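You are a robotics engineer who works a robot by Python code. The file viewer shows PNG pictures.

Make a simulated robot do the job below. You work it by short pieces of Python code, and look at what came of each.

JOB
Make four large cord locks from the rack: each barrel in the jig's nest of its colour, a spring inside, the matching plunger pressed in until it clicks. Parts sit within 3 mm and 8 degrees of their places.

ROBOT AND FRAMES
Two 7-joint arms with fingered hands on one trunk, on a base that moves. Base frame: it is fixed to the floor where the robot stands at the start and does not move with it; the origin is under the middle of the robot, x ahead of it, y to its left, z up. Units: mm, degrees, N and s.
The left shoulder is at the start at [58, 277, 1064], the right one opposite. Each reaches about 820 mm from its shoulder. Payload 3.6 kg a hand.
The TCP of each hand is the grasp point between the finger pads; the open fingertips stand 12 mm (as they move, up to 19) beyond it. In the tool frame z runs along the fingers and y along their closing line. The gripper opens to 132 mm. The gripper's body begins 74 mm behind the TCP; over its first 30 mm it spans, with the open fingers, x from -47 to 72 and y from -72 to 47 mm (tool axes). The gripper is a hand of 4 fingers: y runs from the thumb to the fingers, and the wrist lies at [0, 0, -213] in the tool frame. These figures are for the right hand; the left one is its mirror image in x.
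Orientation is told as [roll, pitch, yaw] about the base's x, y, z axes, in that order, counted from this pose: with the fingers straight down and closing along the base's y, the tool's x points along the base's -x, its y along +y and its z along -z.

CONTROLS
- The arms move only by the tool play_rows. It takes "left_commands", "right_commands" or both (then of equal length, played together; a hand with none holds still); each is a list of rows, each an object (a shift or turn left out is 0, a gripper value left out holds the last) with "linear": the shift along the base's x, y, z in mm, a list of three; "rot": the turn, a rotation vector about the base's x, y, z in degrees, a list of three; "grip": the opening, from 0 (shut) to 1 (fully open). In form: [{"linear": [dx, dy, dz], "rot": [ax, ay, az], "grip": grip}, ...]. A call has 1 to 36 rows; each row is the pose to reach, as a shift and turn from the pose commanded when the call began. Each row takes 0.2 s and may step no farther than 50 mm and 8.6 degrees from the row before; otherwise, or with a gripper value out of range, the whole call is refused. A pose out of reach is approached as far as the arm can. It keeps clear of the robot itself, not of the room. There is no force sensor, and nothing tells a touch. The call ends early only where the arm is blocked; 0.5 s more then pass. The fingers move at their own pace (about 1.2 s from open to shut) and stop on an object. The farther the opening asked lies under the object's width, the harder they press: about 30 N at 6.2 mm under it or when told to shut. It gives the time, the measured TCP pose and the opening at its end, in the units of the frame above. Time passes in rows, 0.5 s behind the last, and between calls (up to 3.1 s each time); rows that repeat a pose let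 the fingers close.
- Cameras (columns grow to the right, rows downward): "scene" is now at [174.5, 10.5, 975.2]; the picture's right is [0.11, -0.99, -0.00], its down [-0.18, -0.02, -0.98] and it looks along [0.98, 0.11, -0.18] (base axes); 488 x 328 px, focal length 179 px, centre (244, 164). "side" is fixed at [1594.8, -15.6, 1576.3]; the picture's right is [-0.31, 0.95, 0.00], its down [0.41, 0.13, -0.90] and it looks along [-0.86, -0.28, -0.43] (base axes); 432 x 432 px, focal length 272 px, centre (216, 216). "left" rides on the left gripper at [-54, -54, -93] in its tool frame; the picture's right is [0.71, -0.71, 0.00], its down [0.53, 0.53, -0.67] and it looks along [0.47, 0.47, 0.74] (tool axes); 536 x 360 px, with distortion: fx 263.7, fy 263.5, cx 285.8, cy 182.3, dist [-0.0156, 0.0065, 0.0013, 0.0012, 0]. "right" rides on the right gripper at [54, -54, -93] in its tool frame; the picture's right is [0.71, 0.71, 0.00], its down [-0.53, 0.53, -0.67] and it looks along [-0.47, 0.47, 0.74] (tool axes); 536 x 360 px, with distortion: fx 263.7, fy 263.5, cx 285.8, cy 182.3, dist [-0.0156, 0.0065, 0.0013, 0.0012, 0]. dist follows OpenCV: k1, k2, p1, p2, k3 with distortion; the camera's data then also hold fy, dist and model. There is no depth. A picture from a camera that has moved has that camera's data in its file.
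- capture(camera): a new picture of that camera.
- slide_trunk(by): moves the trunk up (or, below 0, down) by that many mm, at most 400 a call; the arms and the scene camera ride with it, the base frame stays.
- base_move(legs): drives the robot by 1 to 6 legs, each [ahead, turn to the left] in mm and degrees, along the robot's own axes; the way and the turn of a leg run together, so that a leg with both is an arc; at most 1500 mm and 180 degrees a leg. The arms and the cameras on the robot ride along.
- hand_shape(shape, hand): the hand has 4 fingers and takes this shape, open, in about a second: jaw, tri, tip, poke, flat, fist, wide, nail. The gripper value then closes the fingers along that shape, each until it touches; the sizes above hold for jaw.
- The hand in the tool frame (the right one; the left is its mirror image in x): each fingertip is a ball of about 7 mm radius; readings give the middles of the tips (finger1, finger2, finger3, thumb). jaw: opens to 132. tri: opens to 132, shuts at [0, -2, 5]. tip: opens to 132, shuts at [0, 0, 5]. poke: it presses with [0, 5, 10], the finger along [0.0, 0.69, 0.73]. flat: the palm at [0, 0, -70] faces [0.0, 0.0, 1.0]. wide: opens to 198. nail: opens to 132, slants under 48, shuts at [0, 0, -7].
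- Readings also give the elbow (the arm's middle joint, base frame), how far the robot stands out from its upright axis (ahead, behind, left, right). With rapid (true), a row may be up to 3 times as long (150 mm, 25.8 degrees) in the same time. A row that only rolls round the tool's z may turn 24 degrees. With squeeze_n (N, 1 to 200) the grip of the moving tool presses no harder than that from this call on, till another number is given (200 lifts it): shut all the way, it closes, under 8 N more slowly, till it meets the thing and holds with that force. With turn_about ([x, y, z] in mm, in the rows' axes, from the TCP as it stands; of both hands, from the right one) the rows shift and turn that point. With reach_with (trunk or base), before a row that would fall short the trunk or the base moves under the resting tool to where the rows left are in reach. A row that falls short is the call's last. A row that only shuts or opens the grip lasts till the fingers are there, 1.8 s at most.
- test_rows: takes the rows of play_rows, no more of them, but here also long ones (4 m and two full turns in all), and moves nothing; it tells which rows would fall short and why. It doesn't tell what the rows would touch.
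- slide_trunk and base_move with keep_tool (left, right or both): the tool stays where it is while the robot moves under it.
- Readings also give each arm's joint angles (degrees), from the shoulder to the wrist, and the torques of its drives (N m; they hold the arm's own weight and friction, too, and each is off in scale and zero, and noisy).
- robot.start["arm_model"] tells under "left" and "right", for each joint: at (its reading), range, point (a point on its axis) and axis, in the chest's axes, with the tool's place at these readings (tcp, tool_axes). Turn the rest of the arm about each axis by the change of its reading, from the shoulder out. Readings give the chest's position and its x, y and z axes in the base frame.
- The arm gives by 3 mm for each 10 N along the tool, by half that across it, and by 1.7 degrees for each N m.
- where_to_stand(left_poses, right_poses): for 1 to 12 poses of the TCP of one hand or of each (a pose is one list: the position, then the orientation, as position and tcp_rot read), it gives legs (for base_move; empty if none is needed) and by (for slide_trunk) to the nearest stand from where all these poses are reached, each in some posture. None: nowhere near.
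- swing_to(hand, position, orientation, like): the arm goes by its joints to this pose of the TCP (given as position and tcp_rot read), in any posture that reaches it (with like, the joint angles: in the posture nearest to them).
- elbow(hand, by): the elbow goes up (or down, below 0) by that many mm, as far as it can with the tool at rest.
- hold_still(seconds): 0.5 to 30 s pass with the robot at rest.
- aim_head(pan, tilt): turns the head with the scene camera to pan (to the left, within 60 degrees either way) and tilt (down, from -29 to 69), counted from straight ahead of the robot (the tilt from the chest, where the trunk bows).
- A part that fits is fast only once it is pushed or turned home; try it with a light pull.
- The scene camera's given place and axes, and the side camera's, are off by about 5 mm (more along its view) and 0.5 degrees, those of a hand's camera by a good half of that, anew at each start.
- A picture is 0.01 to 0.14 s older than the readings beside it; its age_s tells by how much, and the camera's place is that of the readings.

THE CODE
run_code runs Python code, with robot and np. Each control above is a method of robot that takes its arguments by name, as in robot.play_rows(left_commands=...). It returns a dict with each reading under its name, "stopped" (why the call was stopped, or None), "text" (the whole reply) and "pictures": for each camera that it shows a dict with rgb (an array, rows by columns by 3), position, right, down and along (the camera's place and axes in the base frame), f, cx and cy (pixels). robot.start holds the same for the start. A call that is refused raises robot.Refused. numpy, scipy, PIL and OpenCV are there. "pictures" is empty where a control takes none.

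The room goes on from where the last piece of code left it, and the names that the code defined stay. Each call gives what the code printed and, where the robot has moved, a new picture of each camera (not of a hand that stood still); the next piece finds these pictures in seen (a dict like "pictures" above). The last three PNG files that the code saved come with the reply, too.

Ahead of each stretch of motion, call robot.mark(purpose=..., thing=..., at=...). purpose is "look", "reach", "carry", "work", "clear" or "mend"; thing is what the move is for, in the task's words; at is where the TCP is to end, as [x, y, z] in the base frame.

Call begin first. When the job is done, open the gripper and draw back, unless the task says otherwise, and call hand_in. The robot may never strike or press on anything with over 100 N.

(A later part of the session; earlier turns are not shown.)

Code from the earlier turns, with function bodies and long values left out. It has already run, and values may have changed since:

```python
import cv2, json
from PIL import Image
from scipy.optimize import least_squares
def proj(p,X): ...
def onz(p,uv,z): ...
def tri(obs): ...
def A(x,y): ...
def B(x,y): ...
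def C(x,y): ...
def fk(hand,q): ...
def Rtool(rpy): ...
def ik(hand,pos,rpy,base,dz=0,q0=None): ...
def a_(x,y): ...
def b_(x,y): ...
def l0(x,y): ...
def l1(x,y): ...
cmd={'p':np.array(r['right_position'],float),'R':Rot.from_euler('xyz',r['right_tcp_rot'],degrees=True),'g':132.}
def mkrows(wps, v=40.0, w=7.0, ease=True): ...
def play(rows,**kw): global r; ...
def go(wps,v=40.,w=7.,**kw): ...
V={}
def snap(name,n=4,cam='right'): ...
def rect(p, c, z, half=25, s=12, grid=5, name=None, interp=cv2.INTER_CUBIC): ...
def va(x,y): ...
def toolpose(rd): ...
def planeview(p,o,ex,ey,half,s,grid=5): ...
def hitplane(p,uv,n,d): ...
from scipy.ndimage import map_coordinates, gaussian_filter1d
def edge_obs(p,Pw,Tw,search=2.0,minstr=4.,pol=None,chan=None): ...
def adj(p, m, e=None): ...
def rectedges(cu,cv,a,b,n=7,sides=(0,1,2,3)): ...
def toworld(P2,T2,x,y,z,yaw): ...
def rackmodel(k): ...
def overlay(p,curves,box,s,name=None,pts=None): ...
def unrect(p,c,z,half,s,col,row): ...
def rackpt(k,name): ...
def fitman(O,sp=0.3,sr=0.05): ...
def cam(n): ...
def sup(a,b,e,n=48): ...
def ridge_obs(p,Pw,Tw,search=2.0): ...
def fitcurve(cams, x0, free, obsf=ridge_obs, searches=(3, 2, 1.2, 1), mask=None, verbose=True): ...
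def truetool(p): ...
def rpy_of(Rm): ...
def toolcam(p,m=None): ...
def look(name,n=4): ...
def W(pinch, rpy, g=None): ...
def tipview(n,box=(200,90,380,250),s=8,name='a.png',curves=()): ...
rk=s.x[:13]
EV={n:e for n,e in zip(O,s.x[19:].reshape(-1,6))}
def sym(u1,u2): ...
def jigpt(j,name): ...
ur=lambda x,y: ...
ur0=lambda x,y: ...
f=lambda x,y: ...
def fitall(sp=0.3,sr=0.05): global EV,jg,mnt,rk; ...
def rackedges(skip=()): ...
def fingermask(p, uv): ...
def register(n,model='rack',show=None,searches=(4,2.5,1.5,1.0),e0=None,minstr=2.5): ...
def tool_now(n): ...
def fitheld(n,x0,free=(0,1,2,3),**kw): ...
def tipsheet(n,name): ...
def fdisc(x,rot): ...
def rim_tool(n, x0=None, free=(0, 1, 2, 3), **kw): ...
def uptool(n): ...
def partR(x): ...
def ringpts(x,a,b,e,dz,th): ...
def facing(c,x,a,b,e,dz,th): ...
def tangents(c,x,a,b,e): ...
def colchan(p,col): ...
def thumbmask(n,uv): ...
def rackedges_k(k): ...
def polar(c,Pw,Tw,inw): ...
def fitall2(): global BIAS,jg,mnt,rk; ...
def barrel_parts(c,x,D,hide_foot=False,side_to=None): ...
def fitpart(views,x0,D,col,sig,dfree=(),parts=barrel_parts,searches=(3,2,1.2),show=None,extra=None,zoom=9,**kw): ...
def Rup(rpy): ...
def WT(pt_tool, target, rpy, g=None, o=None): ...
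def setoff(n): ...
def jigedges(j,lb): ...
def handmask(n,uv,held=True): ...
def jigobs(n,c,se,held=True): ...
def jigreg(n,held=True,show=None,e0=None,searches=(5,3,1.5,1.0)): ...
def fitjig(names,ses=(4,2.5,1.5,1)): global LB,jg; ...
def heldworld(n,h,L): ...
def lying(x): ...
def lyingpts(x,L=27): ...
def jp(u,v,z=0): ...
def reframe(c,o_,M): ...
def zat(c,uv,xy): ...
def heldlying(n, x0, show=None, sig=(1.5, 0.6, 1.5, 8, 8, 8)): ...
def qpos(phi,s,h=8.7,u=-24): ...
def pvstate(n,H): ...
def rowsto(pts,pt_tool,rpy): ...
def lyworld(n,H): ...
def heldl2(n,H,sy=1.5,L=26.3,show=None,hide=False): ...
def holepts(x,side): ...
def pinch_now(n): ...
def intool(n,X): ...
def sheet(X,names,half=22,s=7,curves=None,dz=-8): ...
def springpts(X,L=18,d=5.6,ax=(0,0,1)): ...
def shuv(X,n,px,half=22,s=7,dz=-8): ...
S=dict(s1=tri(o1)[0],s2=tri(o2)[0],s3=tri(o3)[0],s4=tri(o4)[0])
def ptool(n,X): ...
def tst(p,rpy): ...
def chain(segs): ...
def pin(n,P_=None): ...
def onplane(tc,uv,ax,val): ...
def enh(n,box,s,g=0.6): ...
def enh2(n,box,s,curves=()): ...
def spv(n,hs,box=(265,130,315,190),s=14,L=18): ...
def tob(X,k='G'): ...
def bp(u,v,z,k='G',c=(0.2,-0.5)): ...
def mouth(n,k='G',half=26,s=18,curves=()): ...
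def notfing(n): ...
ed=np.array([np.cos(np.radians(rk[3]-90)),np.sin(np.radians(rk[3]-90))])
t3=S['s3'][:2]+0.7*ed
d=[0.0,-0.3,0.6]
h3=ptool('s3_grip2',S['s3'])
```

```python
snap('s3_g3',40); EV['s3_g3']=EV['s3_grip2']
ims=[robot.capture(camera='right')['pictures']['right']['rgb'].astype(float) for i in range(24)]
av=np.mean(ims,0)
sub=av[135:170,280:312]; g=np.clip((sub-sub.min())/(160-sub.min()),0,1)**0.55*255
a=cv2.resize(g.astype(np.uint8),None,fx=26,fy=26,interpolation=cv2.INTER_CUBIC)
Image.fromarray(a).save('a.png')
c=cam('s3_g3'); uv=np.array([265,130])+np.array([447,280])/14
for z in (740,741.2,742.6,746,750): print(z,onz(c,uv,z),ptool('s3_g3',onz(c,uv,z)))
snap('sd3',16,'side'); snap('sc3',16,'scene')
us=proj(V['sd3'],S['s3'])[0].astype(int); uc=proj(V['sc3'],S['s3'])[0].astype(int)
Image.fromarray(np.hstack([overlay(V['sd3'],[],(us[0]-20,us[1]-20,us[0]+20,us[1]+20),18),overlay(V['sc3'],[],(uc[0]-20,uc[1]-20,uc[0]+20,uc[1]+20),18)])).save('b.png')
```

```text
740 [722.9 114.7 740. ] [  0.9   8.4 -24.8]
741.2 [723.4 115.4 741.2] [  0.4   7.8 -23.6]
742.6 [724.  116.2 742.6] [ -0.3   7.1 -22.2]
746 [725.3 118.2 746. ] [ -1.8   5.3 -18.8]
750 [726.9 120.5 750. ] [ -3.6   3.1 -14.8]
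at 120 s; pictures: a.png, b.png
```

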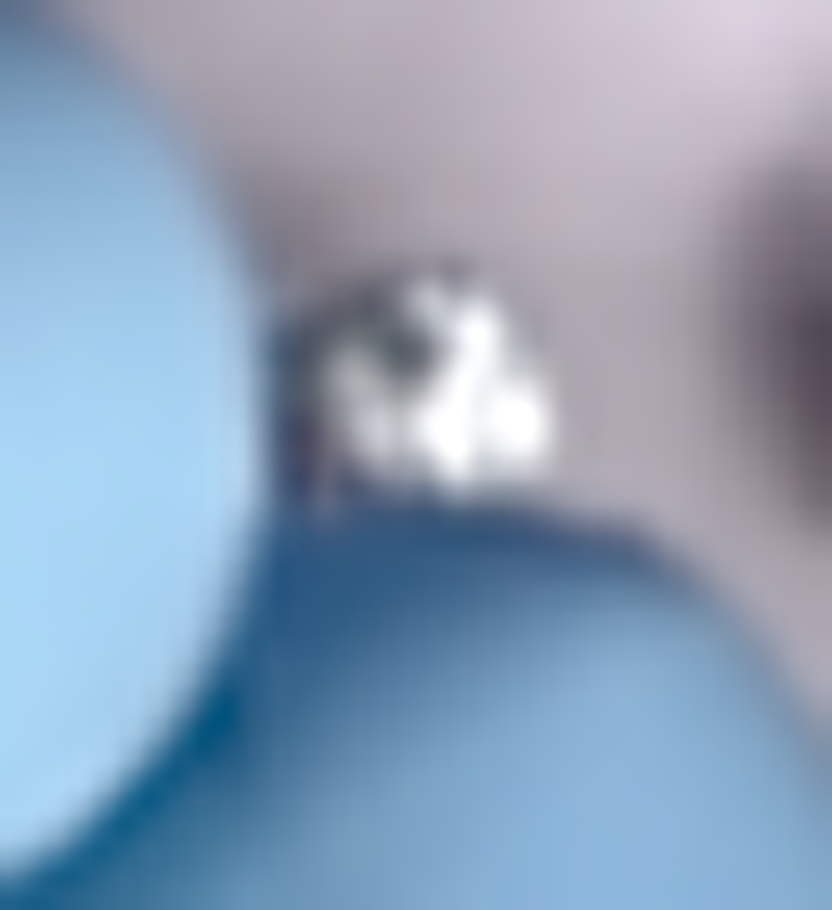

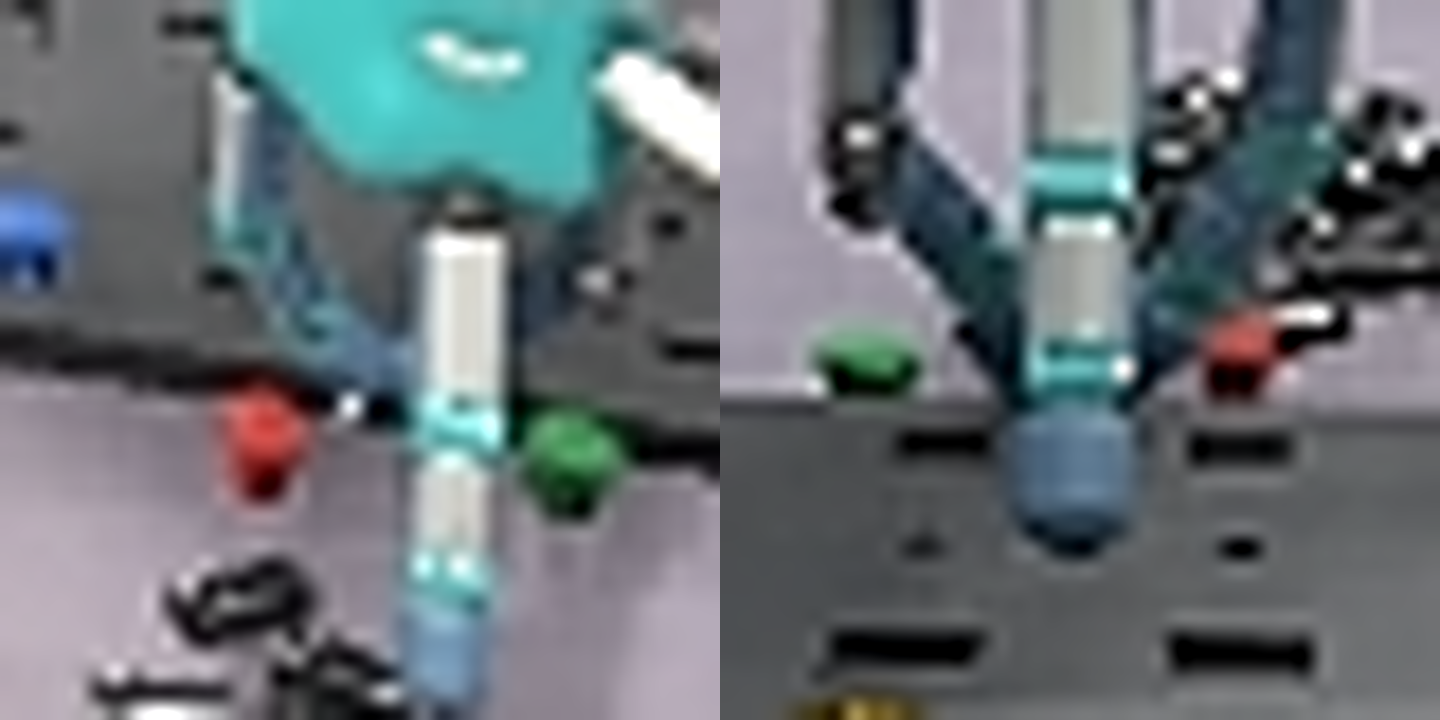

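```python
robot.mark(purpose='mend',thing='spring',at=[723,123,775])
play([{'linear':[0,0,z]} for z in (0.8,1.8,3.2,5.5,8.5,11)])
look('s3_up',8); register('s3_up'); print(pin('s3_up')); setoff('s3_up')
tipview('s3_up',name='b.png',curves=[(springpts(np.array([722.9,114.7,758.2]),L=18.2,d=5.3),(255,255,0))])
```

```text
63 t 121.3 cmd [722.5 123.  776.2] [   0.    0. -174.] got [723.2, 122.0, 778.7] [0.2, -0.1, -174.1] w 0.0 tips [[92.5, -0.5, -4.9], [-0.3, 3.0, 5.8], [-89.7, -0.2, -3.8], [-0.3, -5.5, 6.2]] q [67.5, 72.9, -70.3, 85.6, 90.9, -78.1, 164.2] tq [17.26, 7.21, 5.62, -1.09, -0.03, -0.14, -0.05]
s3_up true tcp [721.87, 123.64, 776.16] [0.24, -0.14, -174.0] off [0.62, -0.61, 0.04] [0.26, -0.11, -0.0]
reg s3_up [0.55, -0.63, 0.03, 0.03, 0.05, -0.05] n 125 med 0.15 sd [0.1, 0.13, 0.16]
[722.4 122.9 770.9]
off [0.07, 0.02, 0.01]
at 121 s; pictures: scene, right, side, b.png
```

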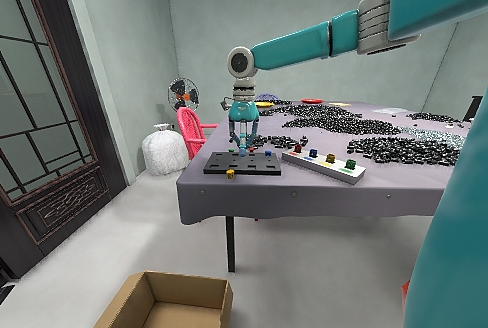

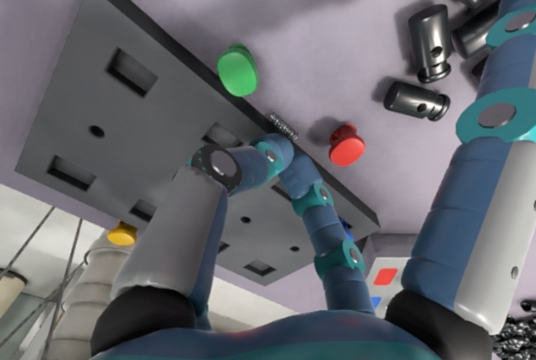

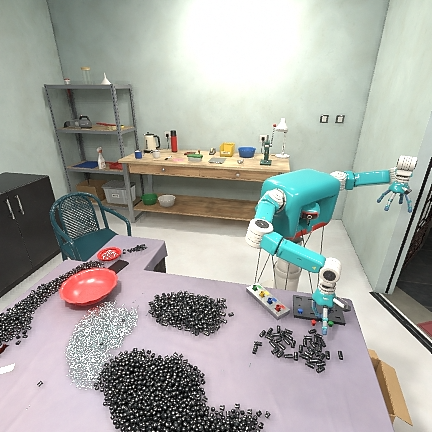

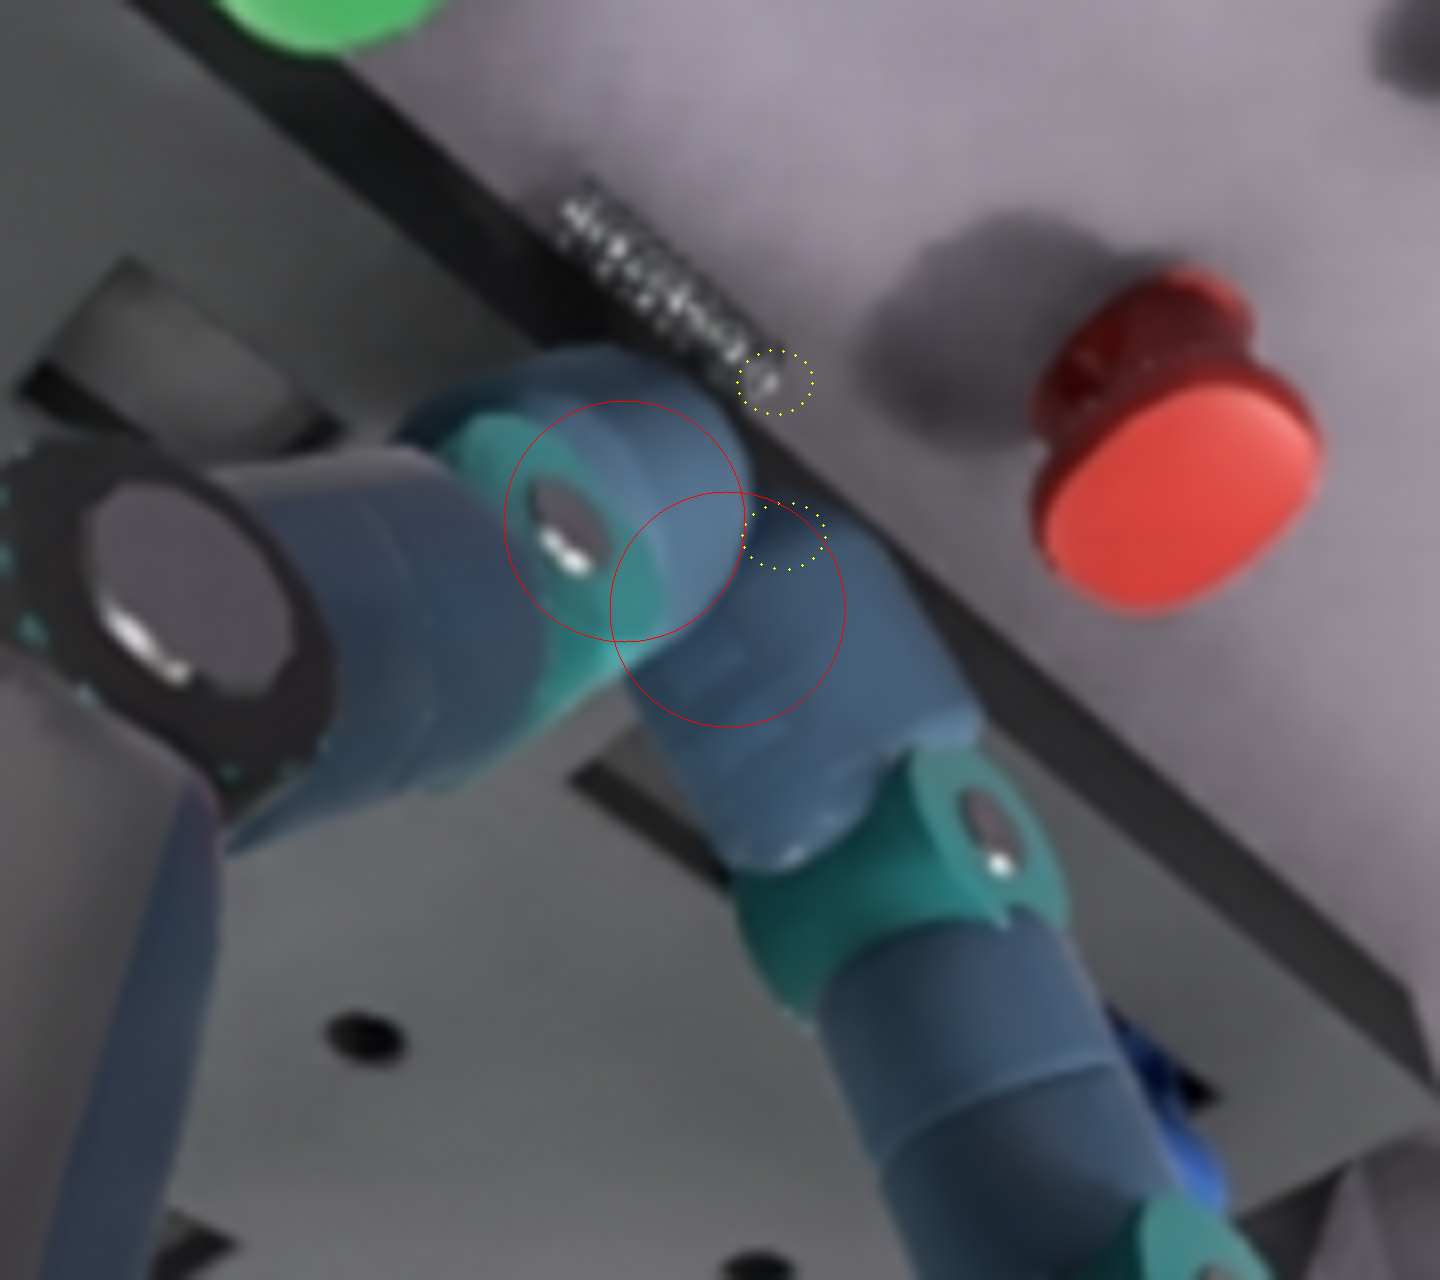

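```python
c=cam('s3_up'); e1=onz(c,np.array([200,90])+np.array([575,210])/8,742.65); e2=onz(c,np.array([200,90])+np.array([765,385])/8,742.65)
print(e1,e2,np.linalg.norm(e1-e2),[(e[:2]-rk[:2])@ed-rk[5]/2 for e in (e1,e2)])
PL={'B':np.array([707.5,48.3,764]),'R':np.array([744,100.5,757]),'G':np.array([729,163,757]),'Y':np.array([582,135.6,757])}
def vis(X,names):
    out=[]
    for n in names:
        if n not in EV: continue
        c=cam(n); d=(X-c['position']); 
        if d@c['along']<20: continue
        u=proj(c,X-[0,0,6])[0]
        if 15<u[0]<520 and 15<u[1]<300 and fingermask(c,u[None])[0]: out.append((round(float(np.linalg.norm(d))),n))
    return sorted(out)
for k in PL: print(k,vis(PL[k],list(V.keys()))[:16])
def sheet2(X,names,half=30,s=6,curves=(),g=0.7):
    ims=[]
    for n in names:
        c=cam(n); u=proj(c,X+[0,0,-7])[0].astype(int); pad=cv2.copyMakeBorder(((c['rgb']/255.)**g*255).astype(np.uint8),60,60,60,60,cv2.BORDER_CONSTANT)
        u=np.clip(u,-25,[560,385]); im=cv2.resize(pad[u[1]+60-half:u[1]+60+half,u[0]+60-half:u[0]+60+half],None,fx=s,fy=s,interpolation=cv2.INTER_CUBIC)
        for Cw,col in curves:
            for q in proj(c,Cw): cv2.circle(im,(int((q[0]-u[0]+half)*s),int((q[1]-u[1]+half)*s)),1,col,-1)
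        cv2.putText(im,n,(3,14),cv2.FONT_HERSHEY_SIMPLEX,.5,(0,255,255),1); ims.append(im)
    return np.hstack(ims)
Image.fromarray(np.vstack([sheet2(PL['R'],['s3_at','s2_l','s4_at','s1_pre','v2b']),sheet2(PL['G'],['s3_at','s4_at','v2b','y_pre2','g_pre2']),sheet2(PL['Y'],['s2_at','s2_l','s4_pre','r_pre','g_pre2']),sheet2(PL['B'],['s1_at','s1_l','s4_pre','b_pre','y_grip'])])).save('a.png')
```

```text
[721.6 134.8 742.6] [723.2 116.4 742.6] 18.46346765641326 [np.float64(3.898216817024604), np.float64(3.5099755890034103)]
B []
R []
G []
Y []
at 121 s; pictures: a.png
```

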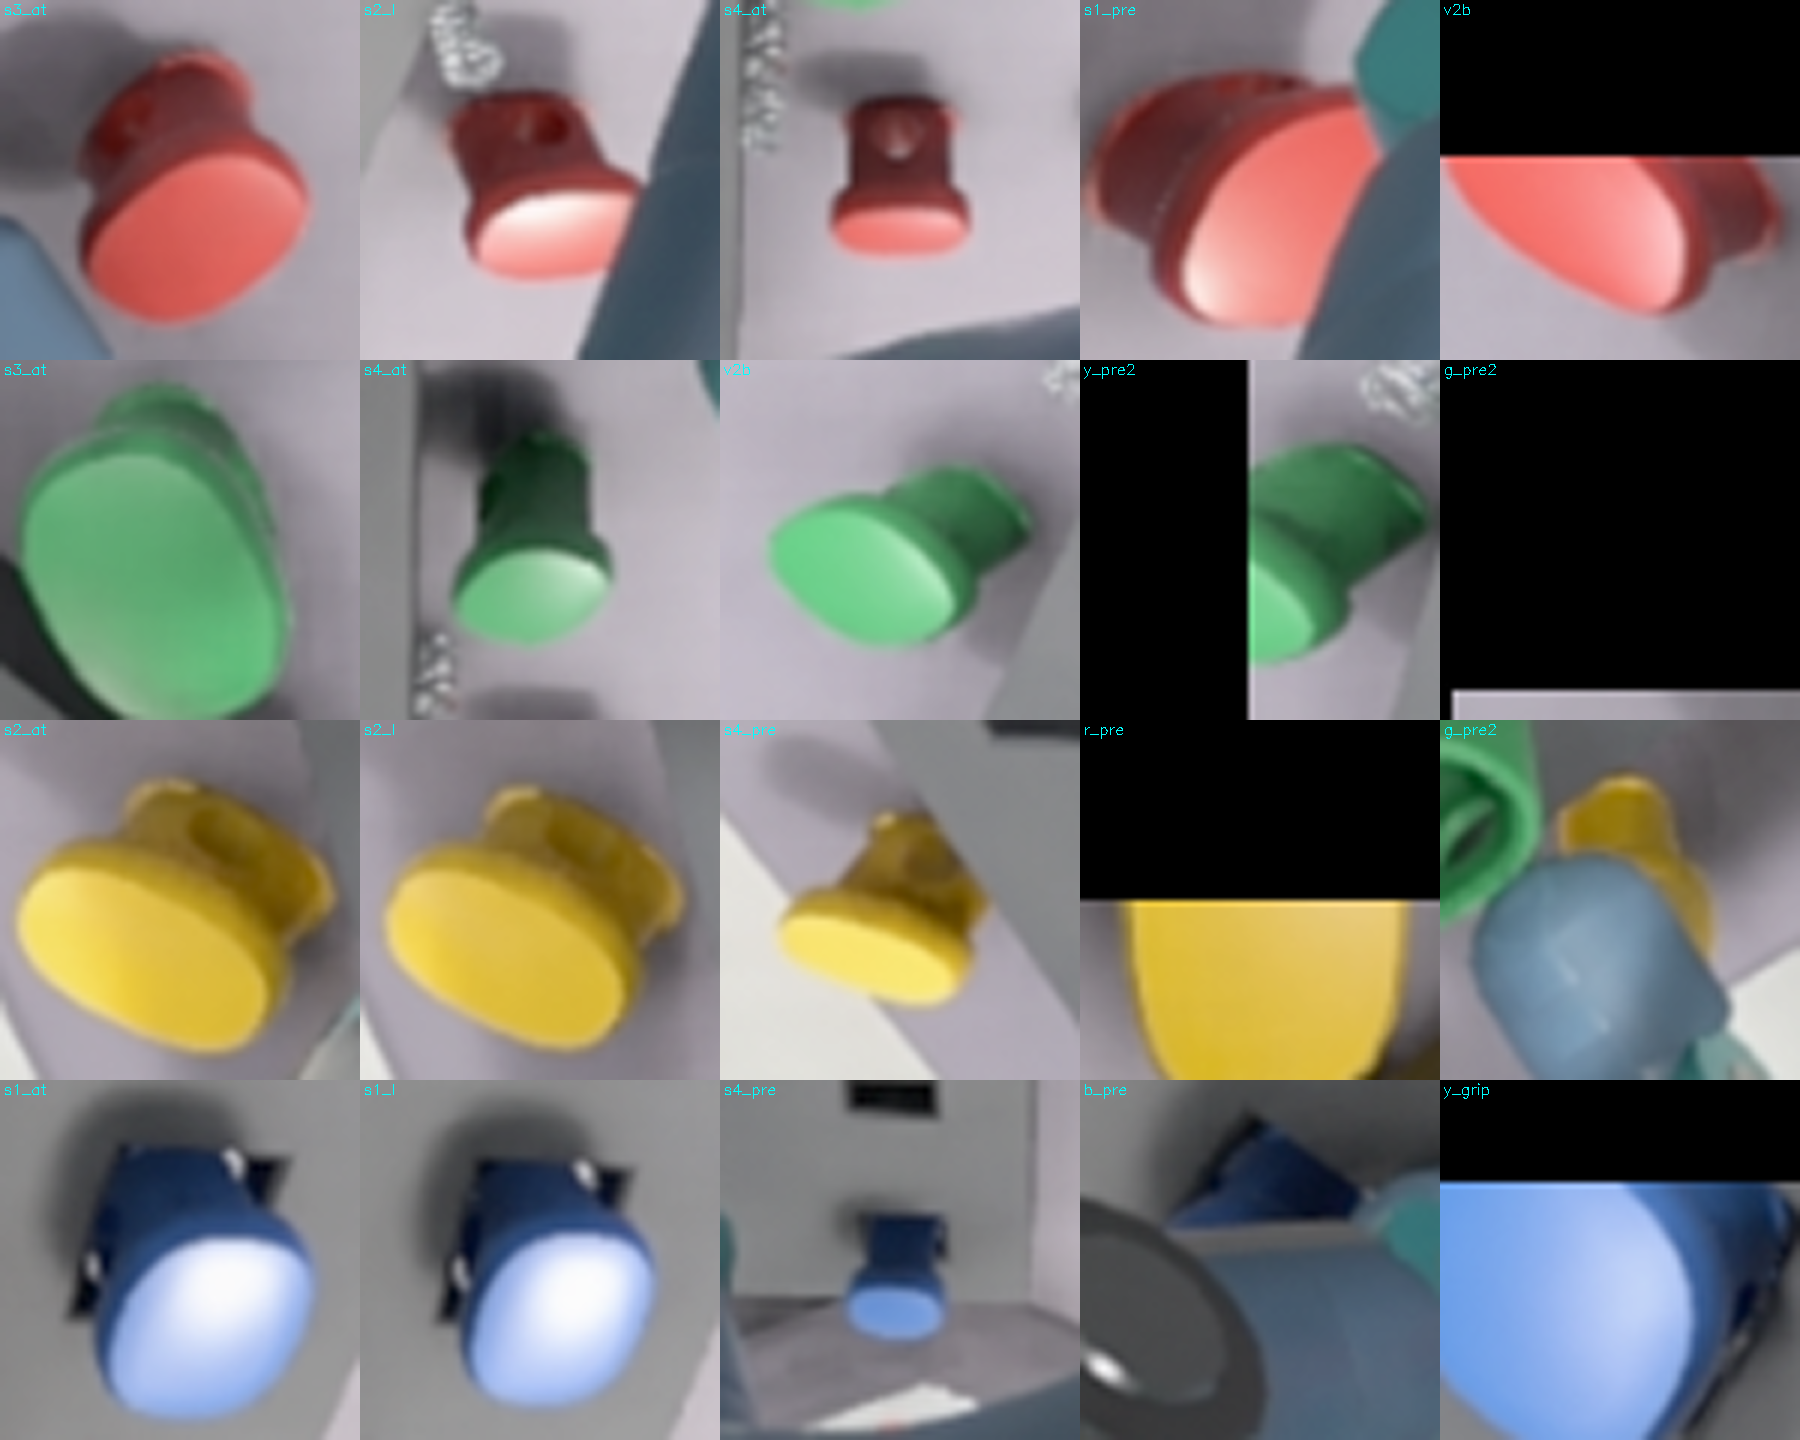

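```python
PD=dict(a0=17.6,b0=14.2,a1=19.0,b1=15.5,t=3.8,a2=14.8,b2=11.4,L=17.,ab=16.2,e=2.37)
T72=np.linspace(0,2*np.pi,96,endpoint=False)
def prings(D):
    da,db=D['a1']-D['a0'],D['b1']-D['b0']
    cap=[(0,D['a0'],D['b0']),(-0.22*D['t'],D['a0']+0.75*da,D['b0']+0.75*db),(-0.5*D['t'],D['a1'],D['b1']),(-0.78*D['t'],D['a0']+0.75*da,D['b0']+0.75*db),(-D['t'],D['a0'],D['b0'])]
    stem=[(z,D['a2'],D['b2']) for z in np.linspace(-D['t'],-D['L']+0.5,14)]
    barb=[(-D['L']+1.6,D['ab'],D['b2']),(-D['L'],D['a2']-0.6,D['b2']-0.6)]
    return cap,stem,barb
def ppts(x,D):
    return [np.vstack([ringpts(x,a,b,D['e'],z,T72)[0] for z,a,b in g]) for g in prings(D)]
def silh(c,x,D):
    G_=ppts(x,D); uvs=[proj(c,g) for g in G_]; allu=np.vstack(uvs); lo=allu.min(0)-4; k=12
    sz=((allu.max(0)+4-lo)*k).astype(int)+1; m=np.zeros(sz[::-1],np.uint8)
    for u in uvs: cv2.fillConvexPoly(m,cv2.convexHull(((u-lo)*k*16).astype(np.int32)),1,shift=4)
    sd=(cv2.distanceTransform(m,cv2.DIST_L2,5)-cv2.distanceTransform(1-m,cv2.DIST_L2,5))/k
    sm=cv2.GaussianBlur(sd,(0,0),k*0.6); gy,gx=np.gradient(sm)
    q=(allu-lo)*k; f=lambda A:map_coordinates(A,[q[:,1],q[:,0]],order=1)
    on=f(sd)<0.15; n=-np.c_[f(gx),f(gy)]; n/=np.linalg.norm(n,axis=1)[:,None]+1e-9
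    idx=np.where(on)[0]; keep=[]
    for i in idx:
        if not keep or np.min(np.linalg.norm(allu[keep]-allu[i],axis=1))>0.9: keep.append(i)
    keep=np.array(keep); return keep,allu[keep],n[keep]
def edge2(chan,uv,n,search,minstr):
    s=np.arange(-search-1,search+1.01,0.2); t=np.c_[-n[:,1],n[:,0]]; prof=0
    for k in (-.6,0,.6):
        Q=uv[:,None,:]+s[None,:,None]*n[:,None,:]+k*t[:,None,:]-0.5
        prof=prof+map_coordinates(chan,[Q[...,1],Q[...,0]],order=3,mode='nearest')/3
    G=-gaussian_filter1d(prof,2.0,axis=1,order=1)/0.2; G2=G.copy(); G2[:,np.abs(s)>search]=-1
    i=np.clip(G2.argmax(1),1,len(s)-2); a=np.arange(len(i)); y0,y1,y2=G[a,i-1],G[a,i],G[a,i+1]
    ok=(y1>=y0)&(y1>=y2)&(y1>minstr)&(uv[:,0]>3)&(uv[:,0]<533)&(uv[:,1]>3)&(uv[:,1]<357)
    d=s[i]+0.2*np.clip(0.5*(y0-y2)/(y0-2*y1+y2-1e-9),-1,1); return uv+d[:,None]*n,ok
def satchan(c,col):
    im=c['rgb'].astype(float)+6; R_,G_,B_=im[...,0],im[...,1],im[...,2]; m=(R_+G_+B_)/3
    v={'R':R_-(G_+B_)/2,'G':G_-(R_+B_)/2,'B':B_-(R_+G_)/2,'Y':(R_+G_)/2-B_}[col]; return v/np.sqrt(m/100)
def plfit(sets,D,dfree=(),searches=(4,2.5,1.5,1.0),show=None,zoom=6,top=True):
    # sets: list of dict(col,x,sig,views=[(cam,mask)],zmin)
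    D=dict(D); D0=dict(D); xs=[np.array(s['x'],float) for s in sets]; x0=[x.copy() for x in xs]
    for se in searches:
        O=[]
        for s,x in zip(sets,xs):
            oo=[]
            for c,mk in s['views']:
                idx,uv,n=silh(c,x,D); q,ok=edge2(satchan(c,s['col']),uv,n,se,3)
                P_=np.vstack(ppts(x,D))[idx]; ok&=P_[:,2]>s.get('zmin',-1e9)
                if mk is not None: ok&=mk(uv)
                fa=facing(c,x,D['a0'],D['b0'],D['e'],0,T72); it=np.where(fa>0.25)[0][::2]
                Pt,Tt=ringpts(x,D['a0'],D['b0'],D['e'],0,T72[it]); ut=proj(c,Pt); tt=proj(c,Pt+.2*Tt)-ut; nt=np.c_[tt[:,1],-tt[:,0]]; nt/=np.linalg.norm(nt,axis=1)[:,None]
                nt*=np.sign(((ut-proj(c,x[:3]))*nt).sum(1))[:,None]
                qt,okt=edge2(c['rgb'].astype(float).mean(2),ut,nt,min(se,2.5),4)
                if mk is not None: okt&=mk(ut)
                if not top: okt[:]=False
                oo.append((np.r_[idx[ok],it[okt]],np.vstack([q[ok],qt[okt]]),np.vstack([n[ok],nt[okt]])))
            O.append(oo)
        def f(y):
            DD=dict(D); DD.update(zip(dfree,y[6*len(sets):])); res=[]
            for j,(s,oo) in enumerate(zip(sets,O)):
                x=y[6*j:6*j+6]; P_=np.vstack(ppts(x,DD))
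                for (c,mk),(idx,q,n) in zip(s['views'],oo):
                    if len(idx): d=((proj(c,P_[idx])-q)*n).sum(1)/0.4; res.append(np.sign(d)*np.sqrt(np.log1p(d*d)))
                res.append((x-x0[j])/np.array(s['sig']))
                if 'foot' in s: res.append([(x[2]-DD['L']-s['foot'])/0.2])
            return np.concatenate(res+[[(DD[k]-D0[k])/1.0 for k in dfree]])
        sol=least_squares(f,np.r_[np.concatenate(xs),[D[k] for k in dfree]]+1e-4,max_nfev=25)
        xs=[sol.x[6*j:6*j+6] for j in range(len(sets))]; D.update(zip(dfree,sol.x[6*len(sets):]))
    sdv=np.sqrt(np.diag(np.linalg.inv(sol.jac.T@sol.jac)))
    for j,s in enumerate(sets): print(s['col'],np.round(xs[j],2).tolist(),'sd',np.round(sdv[6*j:6*j+6],2).tolist(),[len(o[0]) for o in O[j]])
    if dfree: print({k:round(float(D[k]),2) for k in dfree})
    if show:
        rowsI=[]; W=max(len(s['views']) for s in sets)
        for s,x,oo in zip(sets,xs,O):
            ims=[]
            for (c,mk),(idx,q,n) in zip(s['views'],oo):
                P_=np.vstack(ppts(x,D)); i2,uv,_=silh(c,x,D); m=((uv.min(0)+uv.max(0))/2).astype(int); a=int(np.clip(m[0]-35,0,466)); b=int(np.clip(m[1]-35,0,290))
                ims.append(overlay(c,[(P_[np.r_[i2,np.arange(0,96,3)]],(255,255,255) if s['col']=='R' else (255,0,0))],(a,b,a+70,b+70),zoom,pts=q if len(sets)==1 else None))
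            rowsI.append(np.hstack(ims+[np.zeros_like(ims[0])]*(W-len(ims))))
        Image.fromarray(np.vstack(rowsI)).save(show)
    return xs,D
sg=[3,3,3,15,0.05,0.05]
sets=[dict(col='R',x=[744,100.5,757,15,0,0],sig=sg,foot=740,views=[(cam(n),None) for n in ['s3_at','s3_pre','s4_at','v1']]),
      dict(col='G',x=[729,163,757,50,0,0],sig=sg,foot=740,views=[(cam(n),None) for n in ['s3_at','s4_at','v2b','s4_pre']]),
      dict(col='Y',x=[582,135.6,757,145,0,0],sig=sg,foot=740,views=[(cam(n),None) for n in ['s2_at','s4_pre','v2b','s2_l']]),
      dict(col='B',x=[707.5,48.3,764,96,0,0],sig=sg,zmin=755,views=[(cam(n),None) for n in ['s1_at','s1_l','s4_pre','v1']])]
xs,PD=plfit(sets,PD,dfree=('a0','b0','a1','b1','t','a2','b2','L','ab'),show='a.png')
```

```text
R [743.55, 100.5, 757.31, 16.38, 0.01, -0.01] sd [0.03, 0.05, 0.05, 0.7, 0.05, 0.05] [120, 112, 88, 60]
G [728.09, 163.3, 757.29, 73.86, -0.01, -0.02] sd [0.02, 0.03, 0.03, 0.57, 0.05, 0.05] [104, 100, 109, 98]
Y [582.31, 134.73, 757.56, 149.96, 0.01, -0.0] sd [0.03, 0.03, 0.04, 0.66, 0.05, 0.05] [135, 86, 81, 130]
B [707.28, 48.1, 765.99, 95.0, -0.02, -0.02] sd [0.05, 0.06, 0.08, 0.87, 0.05, 0.05] [97, 85, 51, 53]
{'a0': 17.81, 'b0': 14.31, 'a1': 18.78, 'b1': 15.44, 't': 3.41, 'a2': 14.53, 'b2': 10.12, 'L': 17.04, 'ab': 16.97}
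at 121 s; pictures: a.png
```

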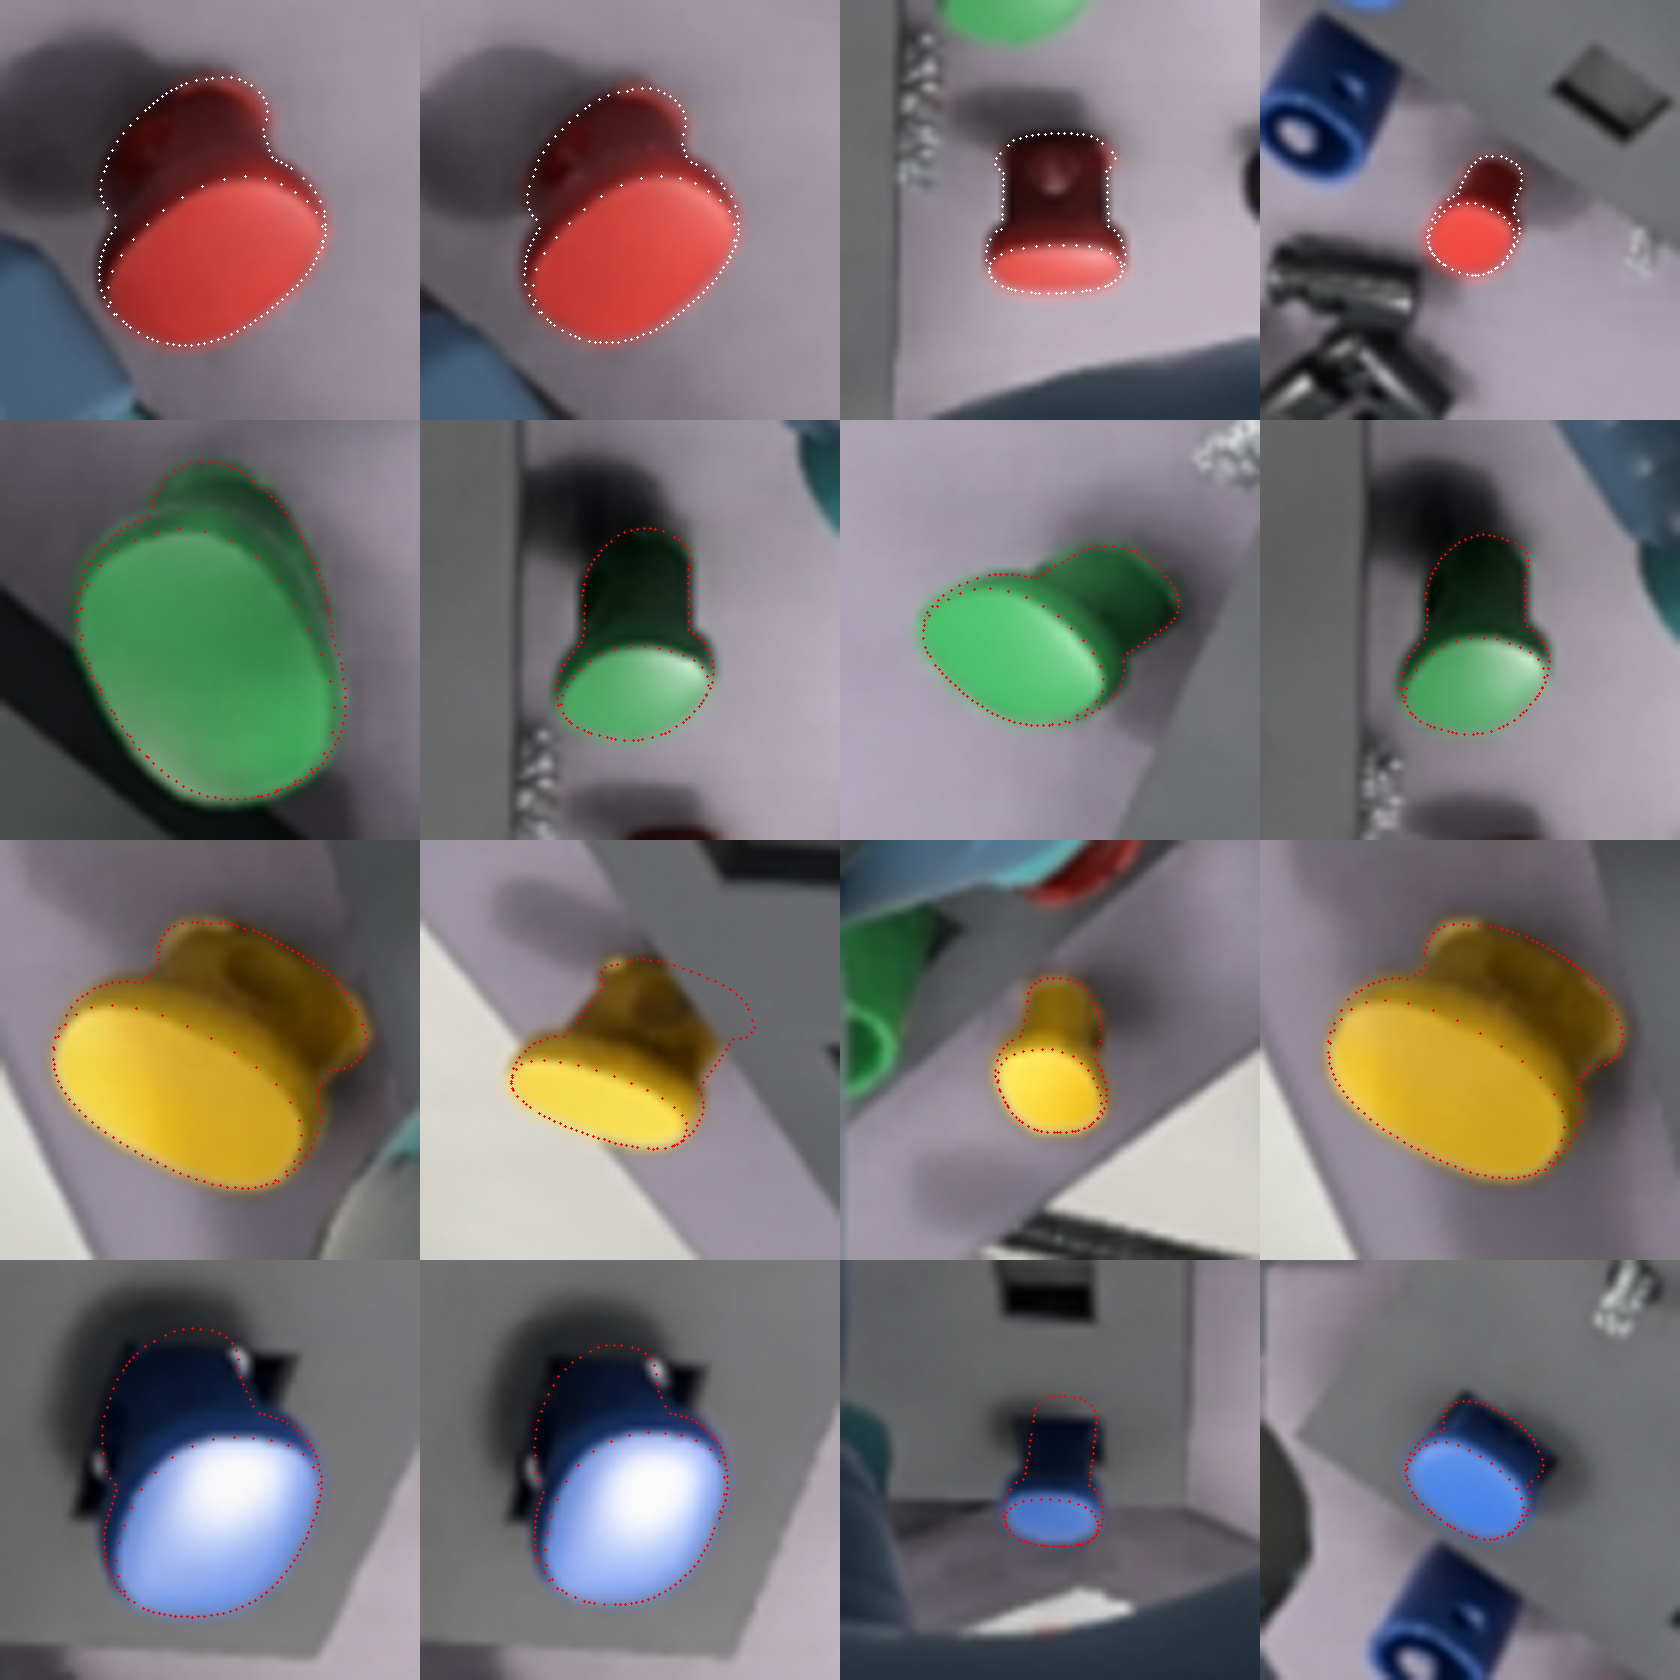

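```python
XP=dict(zip('RGYB',xs))
ims=[]
for n in ['v1','s4_pre']:
    im=rect(cam(n),(790,120),750,half=90,s=4.5,grid=20)
    for (x,y) in [(743.5+92*np.cos(np.radians(16.4)),100.5+92*np.sin(np.radians(16.4))),(728.1+92*np.cos(np.radians(-8)),163.3+92*np.sin(np.radians(-8)))]:
        cv2.circle(im,(int((120+90-y)*4.5),int((790+90-x)*4.5)),int(9*4.5),(255,0,0),2)
    ims.append(im)
Image.fromarray(np.hstack(ims)).save('a.png')
```

```text
at 121 s; pictures: a.png
```

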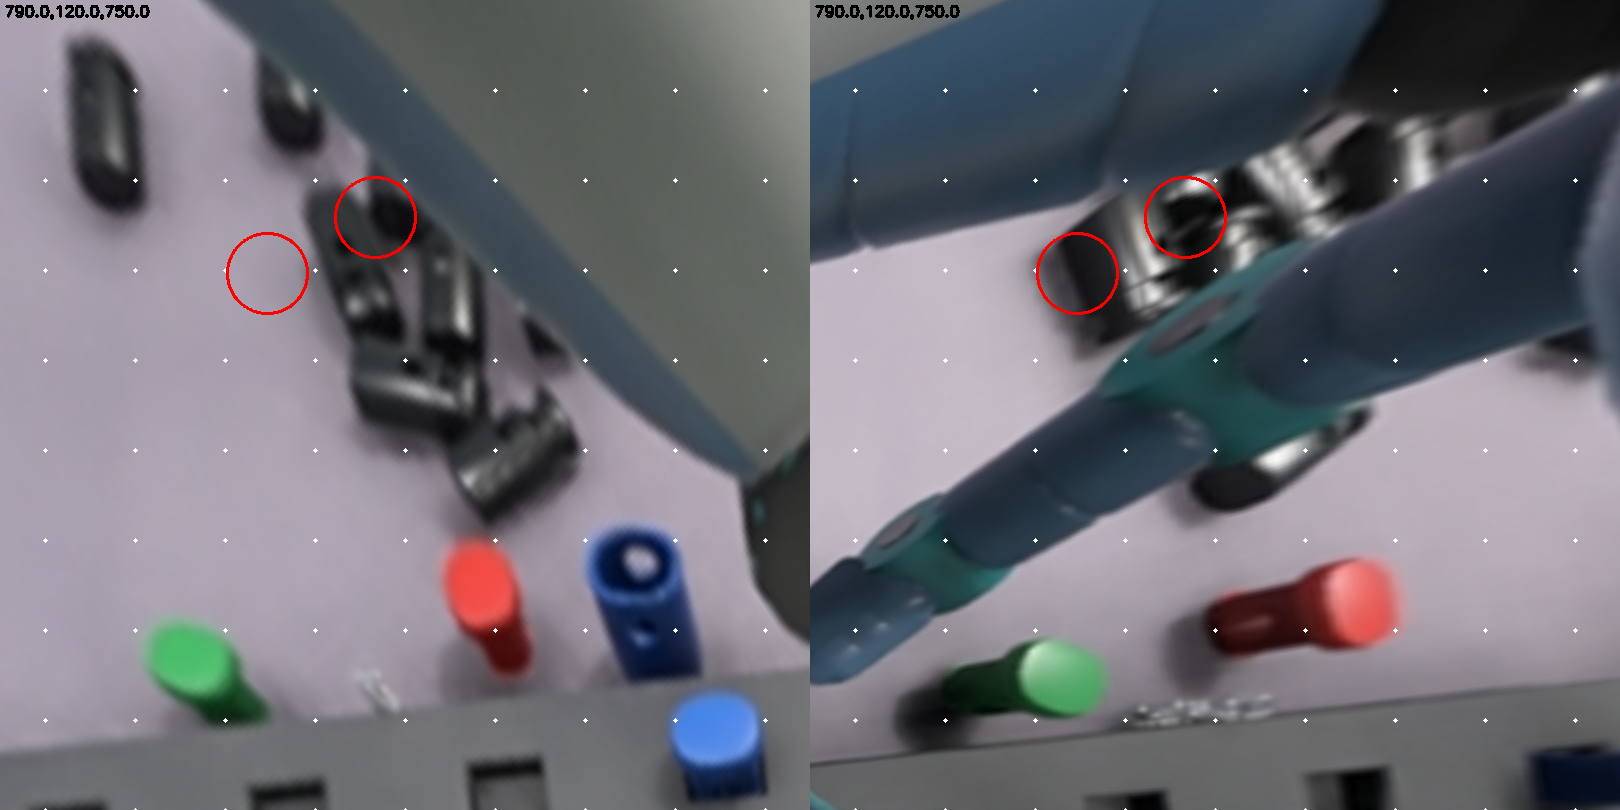

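```python
PP=np.array([0,0.3,-5.2])
robot.mark(purpose='reach',thing='red plunger',at=[744,100,761])
o=np.array([0.0,-0.1,0.5]); x=XP['R']; rp=[0,1.0,x[3]-180]
cmd['g']=0.
rows=chain([([WT(PP,[736,108,772],[0,0.6,-167],21,o=o),WT(PP,[*x[:2],768],rp,21,o=o)],10,4),([WT(PP,[*x[:2],755.5],rp,21,o=o)],7,6)])
rows[0]['grip']=21/132; rows[1]['grip']=21/132
print(len(rows)); play(rows)
look('pr_at',6); register('pr_at'); print(pin('pr_at',PP),x[:3]); setoff('pr_at')
xs_,_=plfit([dict(col='R',x=x,sig=[1,1,.2,3,.05,.05],views=[(cam('pr_at'),notfing('pr_at'))])],PD,show='a.png',zoom=12,searches=(2.5,1.5,1))
print(intool('pr_at',xs_[0]))
```

```text
10
64 t 123.6 cmd [743.4 100.7 761.2] [   0.     1.  -163.6] got [743.0, 100.8, 762.5] [0.3, 1.0, -163.6] w 21.9 tips [[91.2, 0.1, -5.1], [0.4, 17.0, 4.5], [-92.1, 0.6, -5.1], [0.2, -17.5, 4.9]] q [65.8, 75.3, -72.3, 84.6, 90.8, -74.3, 150.4] tq [15.85, 8.42, 5.48, -0.66, -0.14, 0.05, -0.01]
pr_at true tcp [744.46, 99.91, 760.36] [0.24, 1.04, -163.53] off [-1.08, 0.75, 0.84] [0.22, 0.11, -0.09]
reg pr_at [-1.14, 0.73, 1.25, 0.03, 0.04, -0.04] n 73 med 0.22 sd [0.12, 0.16, 0.15]
[743.5 100.4 756.4] [743.6 100.5 757.3]
off [0.06, 0.03, -0.41]
R [744.39, 100.66, 757.84, 17.5, 0.01, -0.01] sd [0.06, 0.12, 0.18, 1.12, 0.05, 0.05] [110]
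[-1.   0.3 -3.8  1.  -0.3 -1. ]
at 124 s; pictures: scene, right, side, a.png
```

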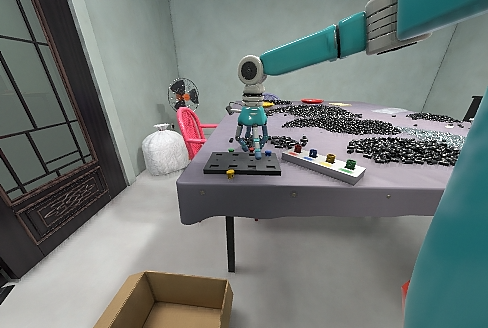

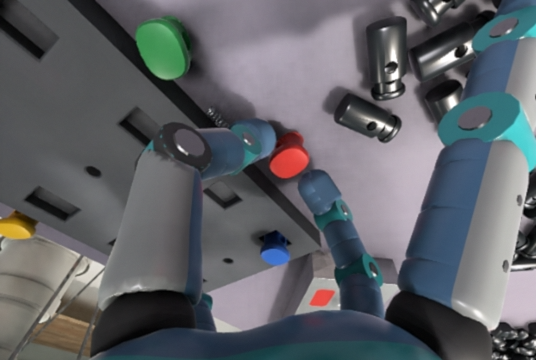

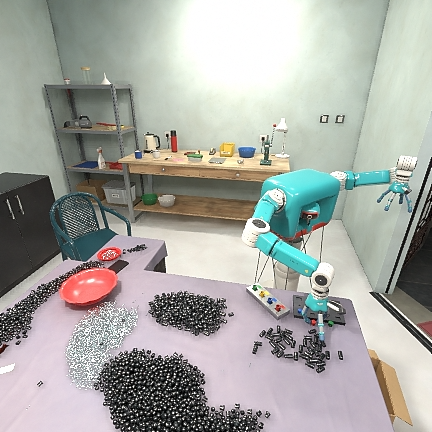

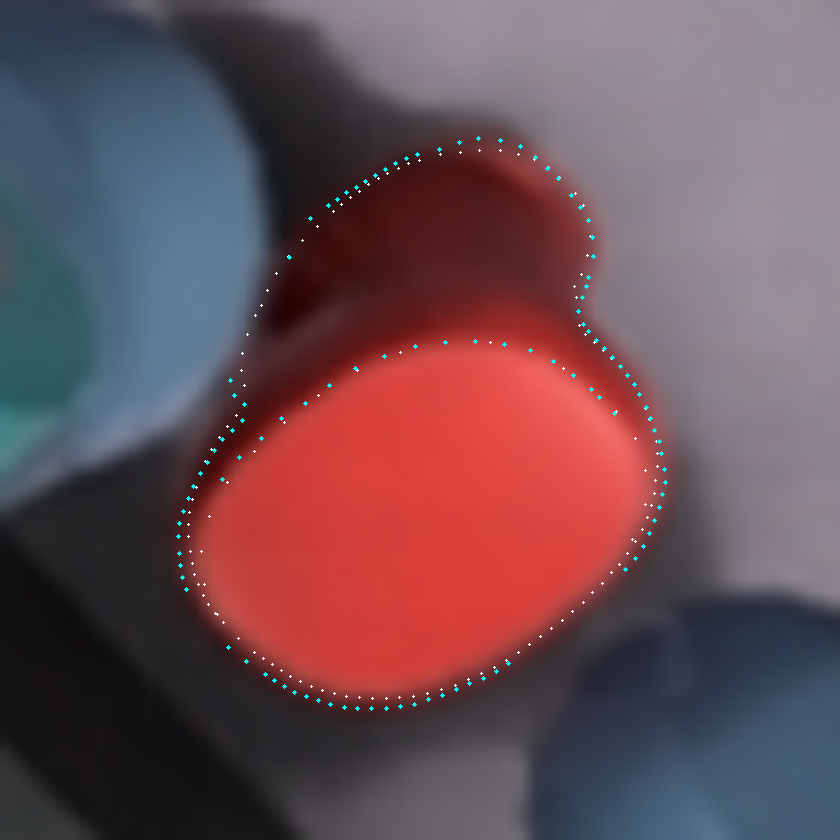

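```python
d=[0.5,0.0,-1.0]
play([{'linear':d},{'linear':d,'grip':0.0},{'linear':d,'grip':0.0}],squeeze_n=3)
look('pr_grip',6); register('pr_grip'); print(pin('pr_grip',PP),x[:3]); setoff('pr_grip')
def fm(n,r2=15,rt=18):
    tc=toolcam(V[n]); ts=[np.array(V[n]['read']['right_fingertips'][i]) for i in (1,3)]
    def mk(uv): return thumbmask(n,uv)&(np.linalg.norm(uv-proj(tc,ts[0])[0],axis=1)>r2)
    return mk
xs_,_=plfit([dict(col='R',x=x,sig=[1,1,.03,3,1,1],views=[(cam('pr_grip'),fm('pr_grip'))])],PD,show='a.png',zoom=12,searches=(2.5,1.5,1))
hp=intool('pr_grip',xs_[0]); print(hp)
```

```text
65 t 124.9 cmd [743.9 100.7 760.2] [   0.     1.  -163.6] got [745.2, 100.0, 761.1] [0.3, 1.1, -163.5] w 11.9 tips [[88.9, 0.0, -2.3], [-0.5, 13.0, 5.4], [-88.8, 0.5, -3.4], [0.0, -12.6, 4.8]] q [65.7, 75.2, -72.3, 84.2, 90.8, -74.2, 150.1] tq [16.18, 7.98, 5.41, -0.89, -0.09, 0.01, -0.02]
pr_grip true tcp [743.67, 98.84, 761.01] [0.36, 1.0, -163.59] off [0.21, 1.82, -0.81] [0.35, 0.1, -0.02]
reg pr_grip [1.36, 1.34, -0.21, 0.03, 0.0, -0.1] n 73 med 0.24 sd [0.11, 0.16, 0.14]
[745.2  99.9 755.6] [743.6 100.5 757.3]
off [-1.15, 0.48, -0.61]
R [744.66, 98.71, 757.32, 17.77, 0.76, 0.04] sd [0.05, 0.08, 0.03, 1.61, 0.43, 0.41] [58]
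[ 0.8  1.3 -3.5  1.4 -1.1 -0.8]
at 125 s; pictures: scene, right, side, a.png
```

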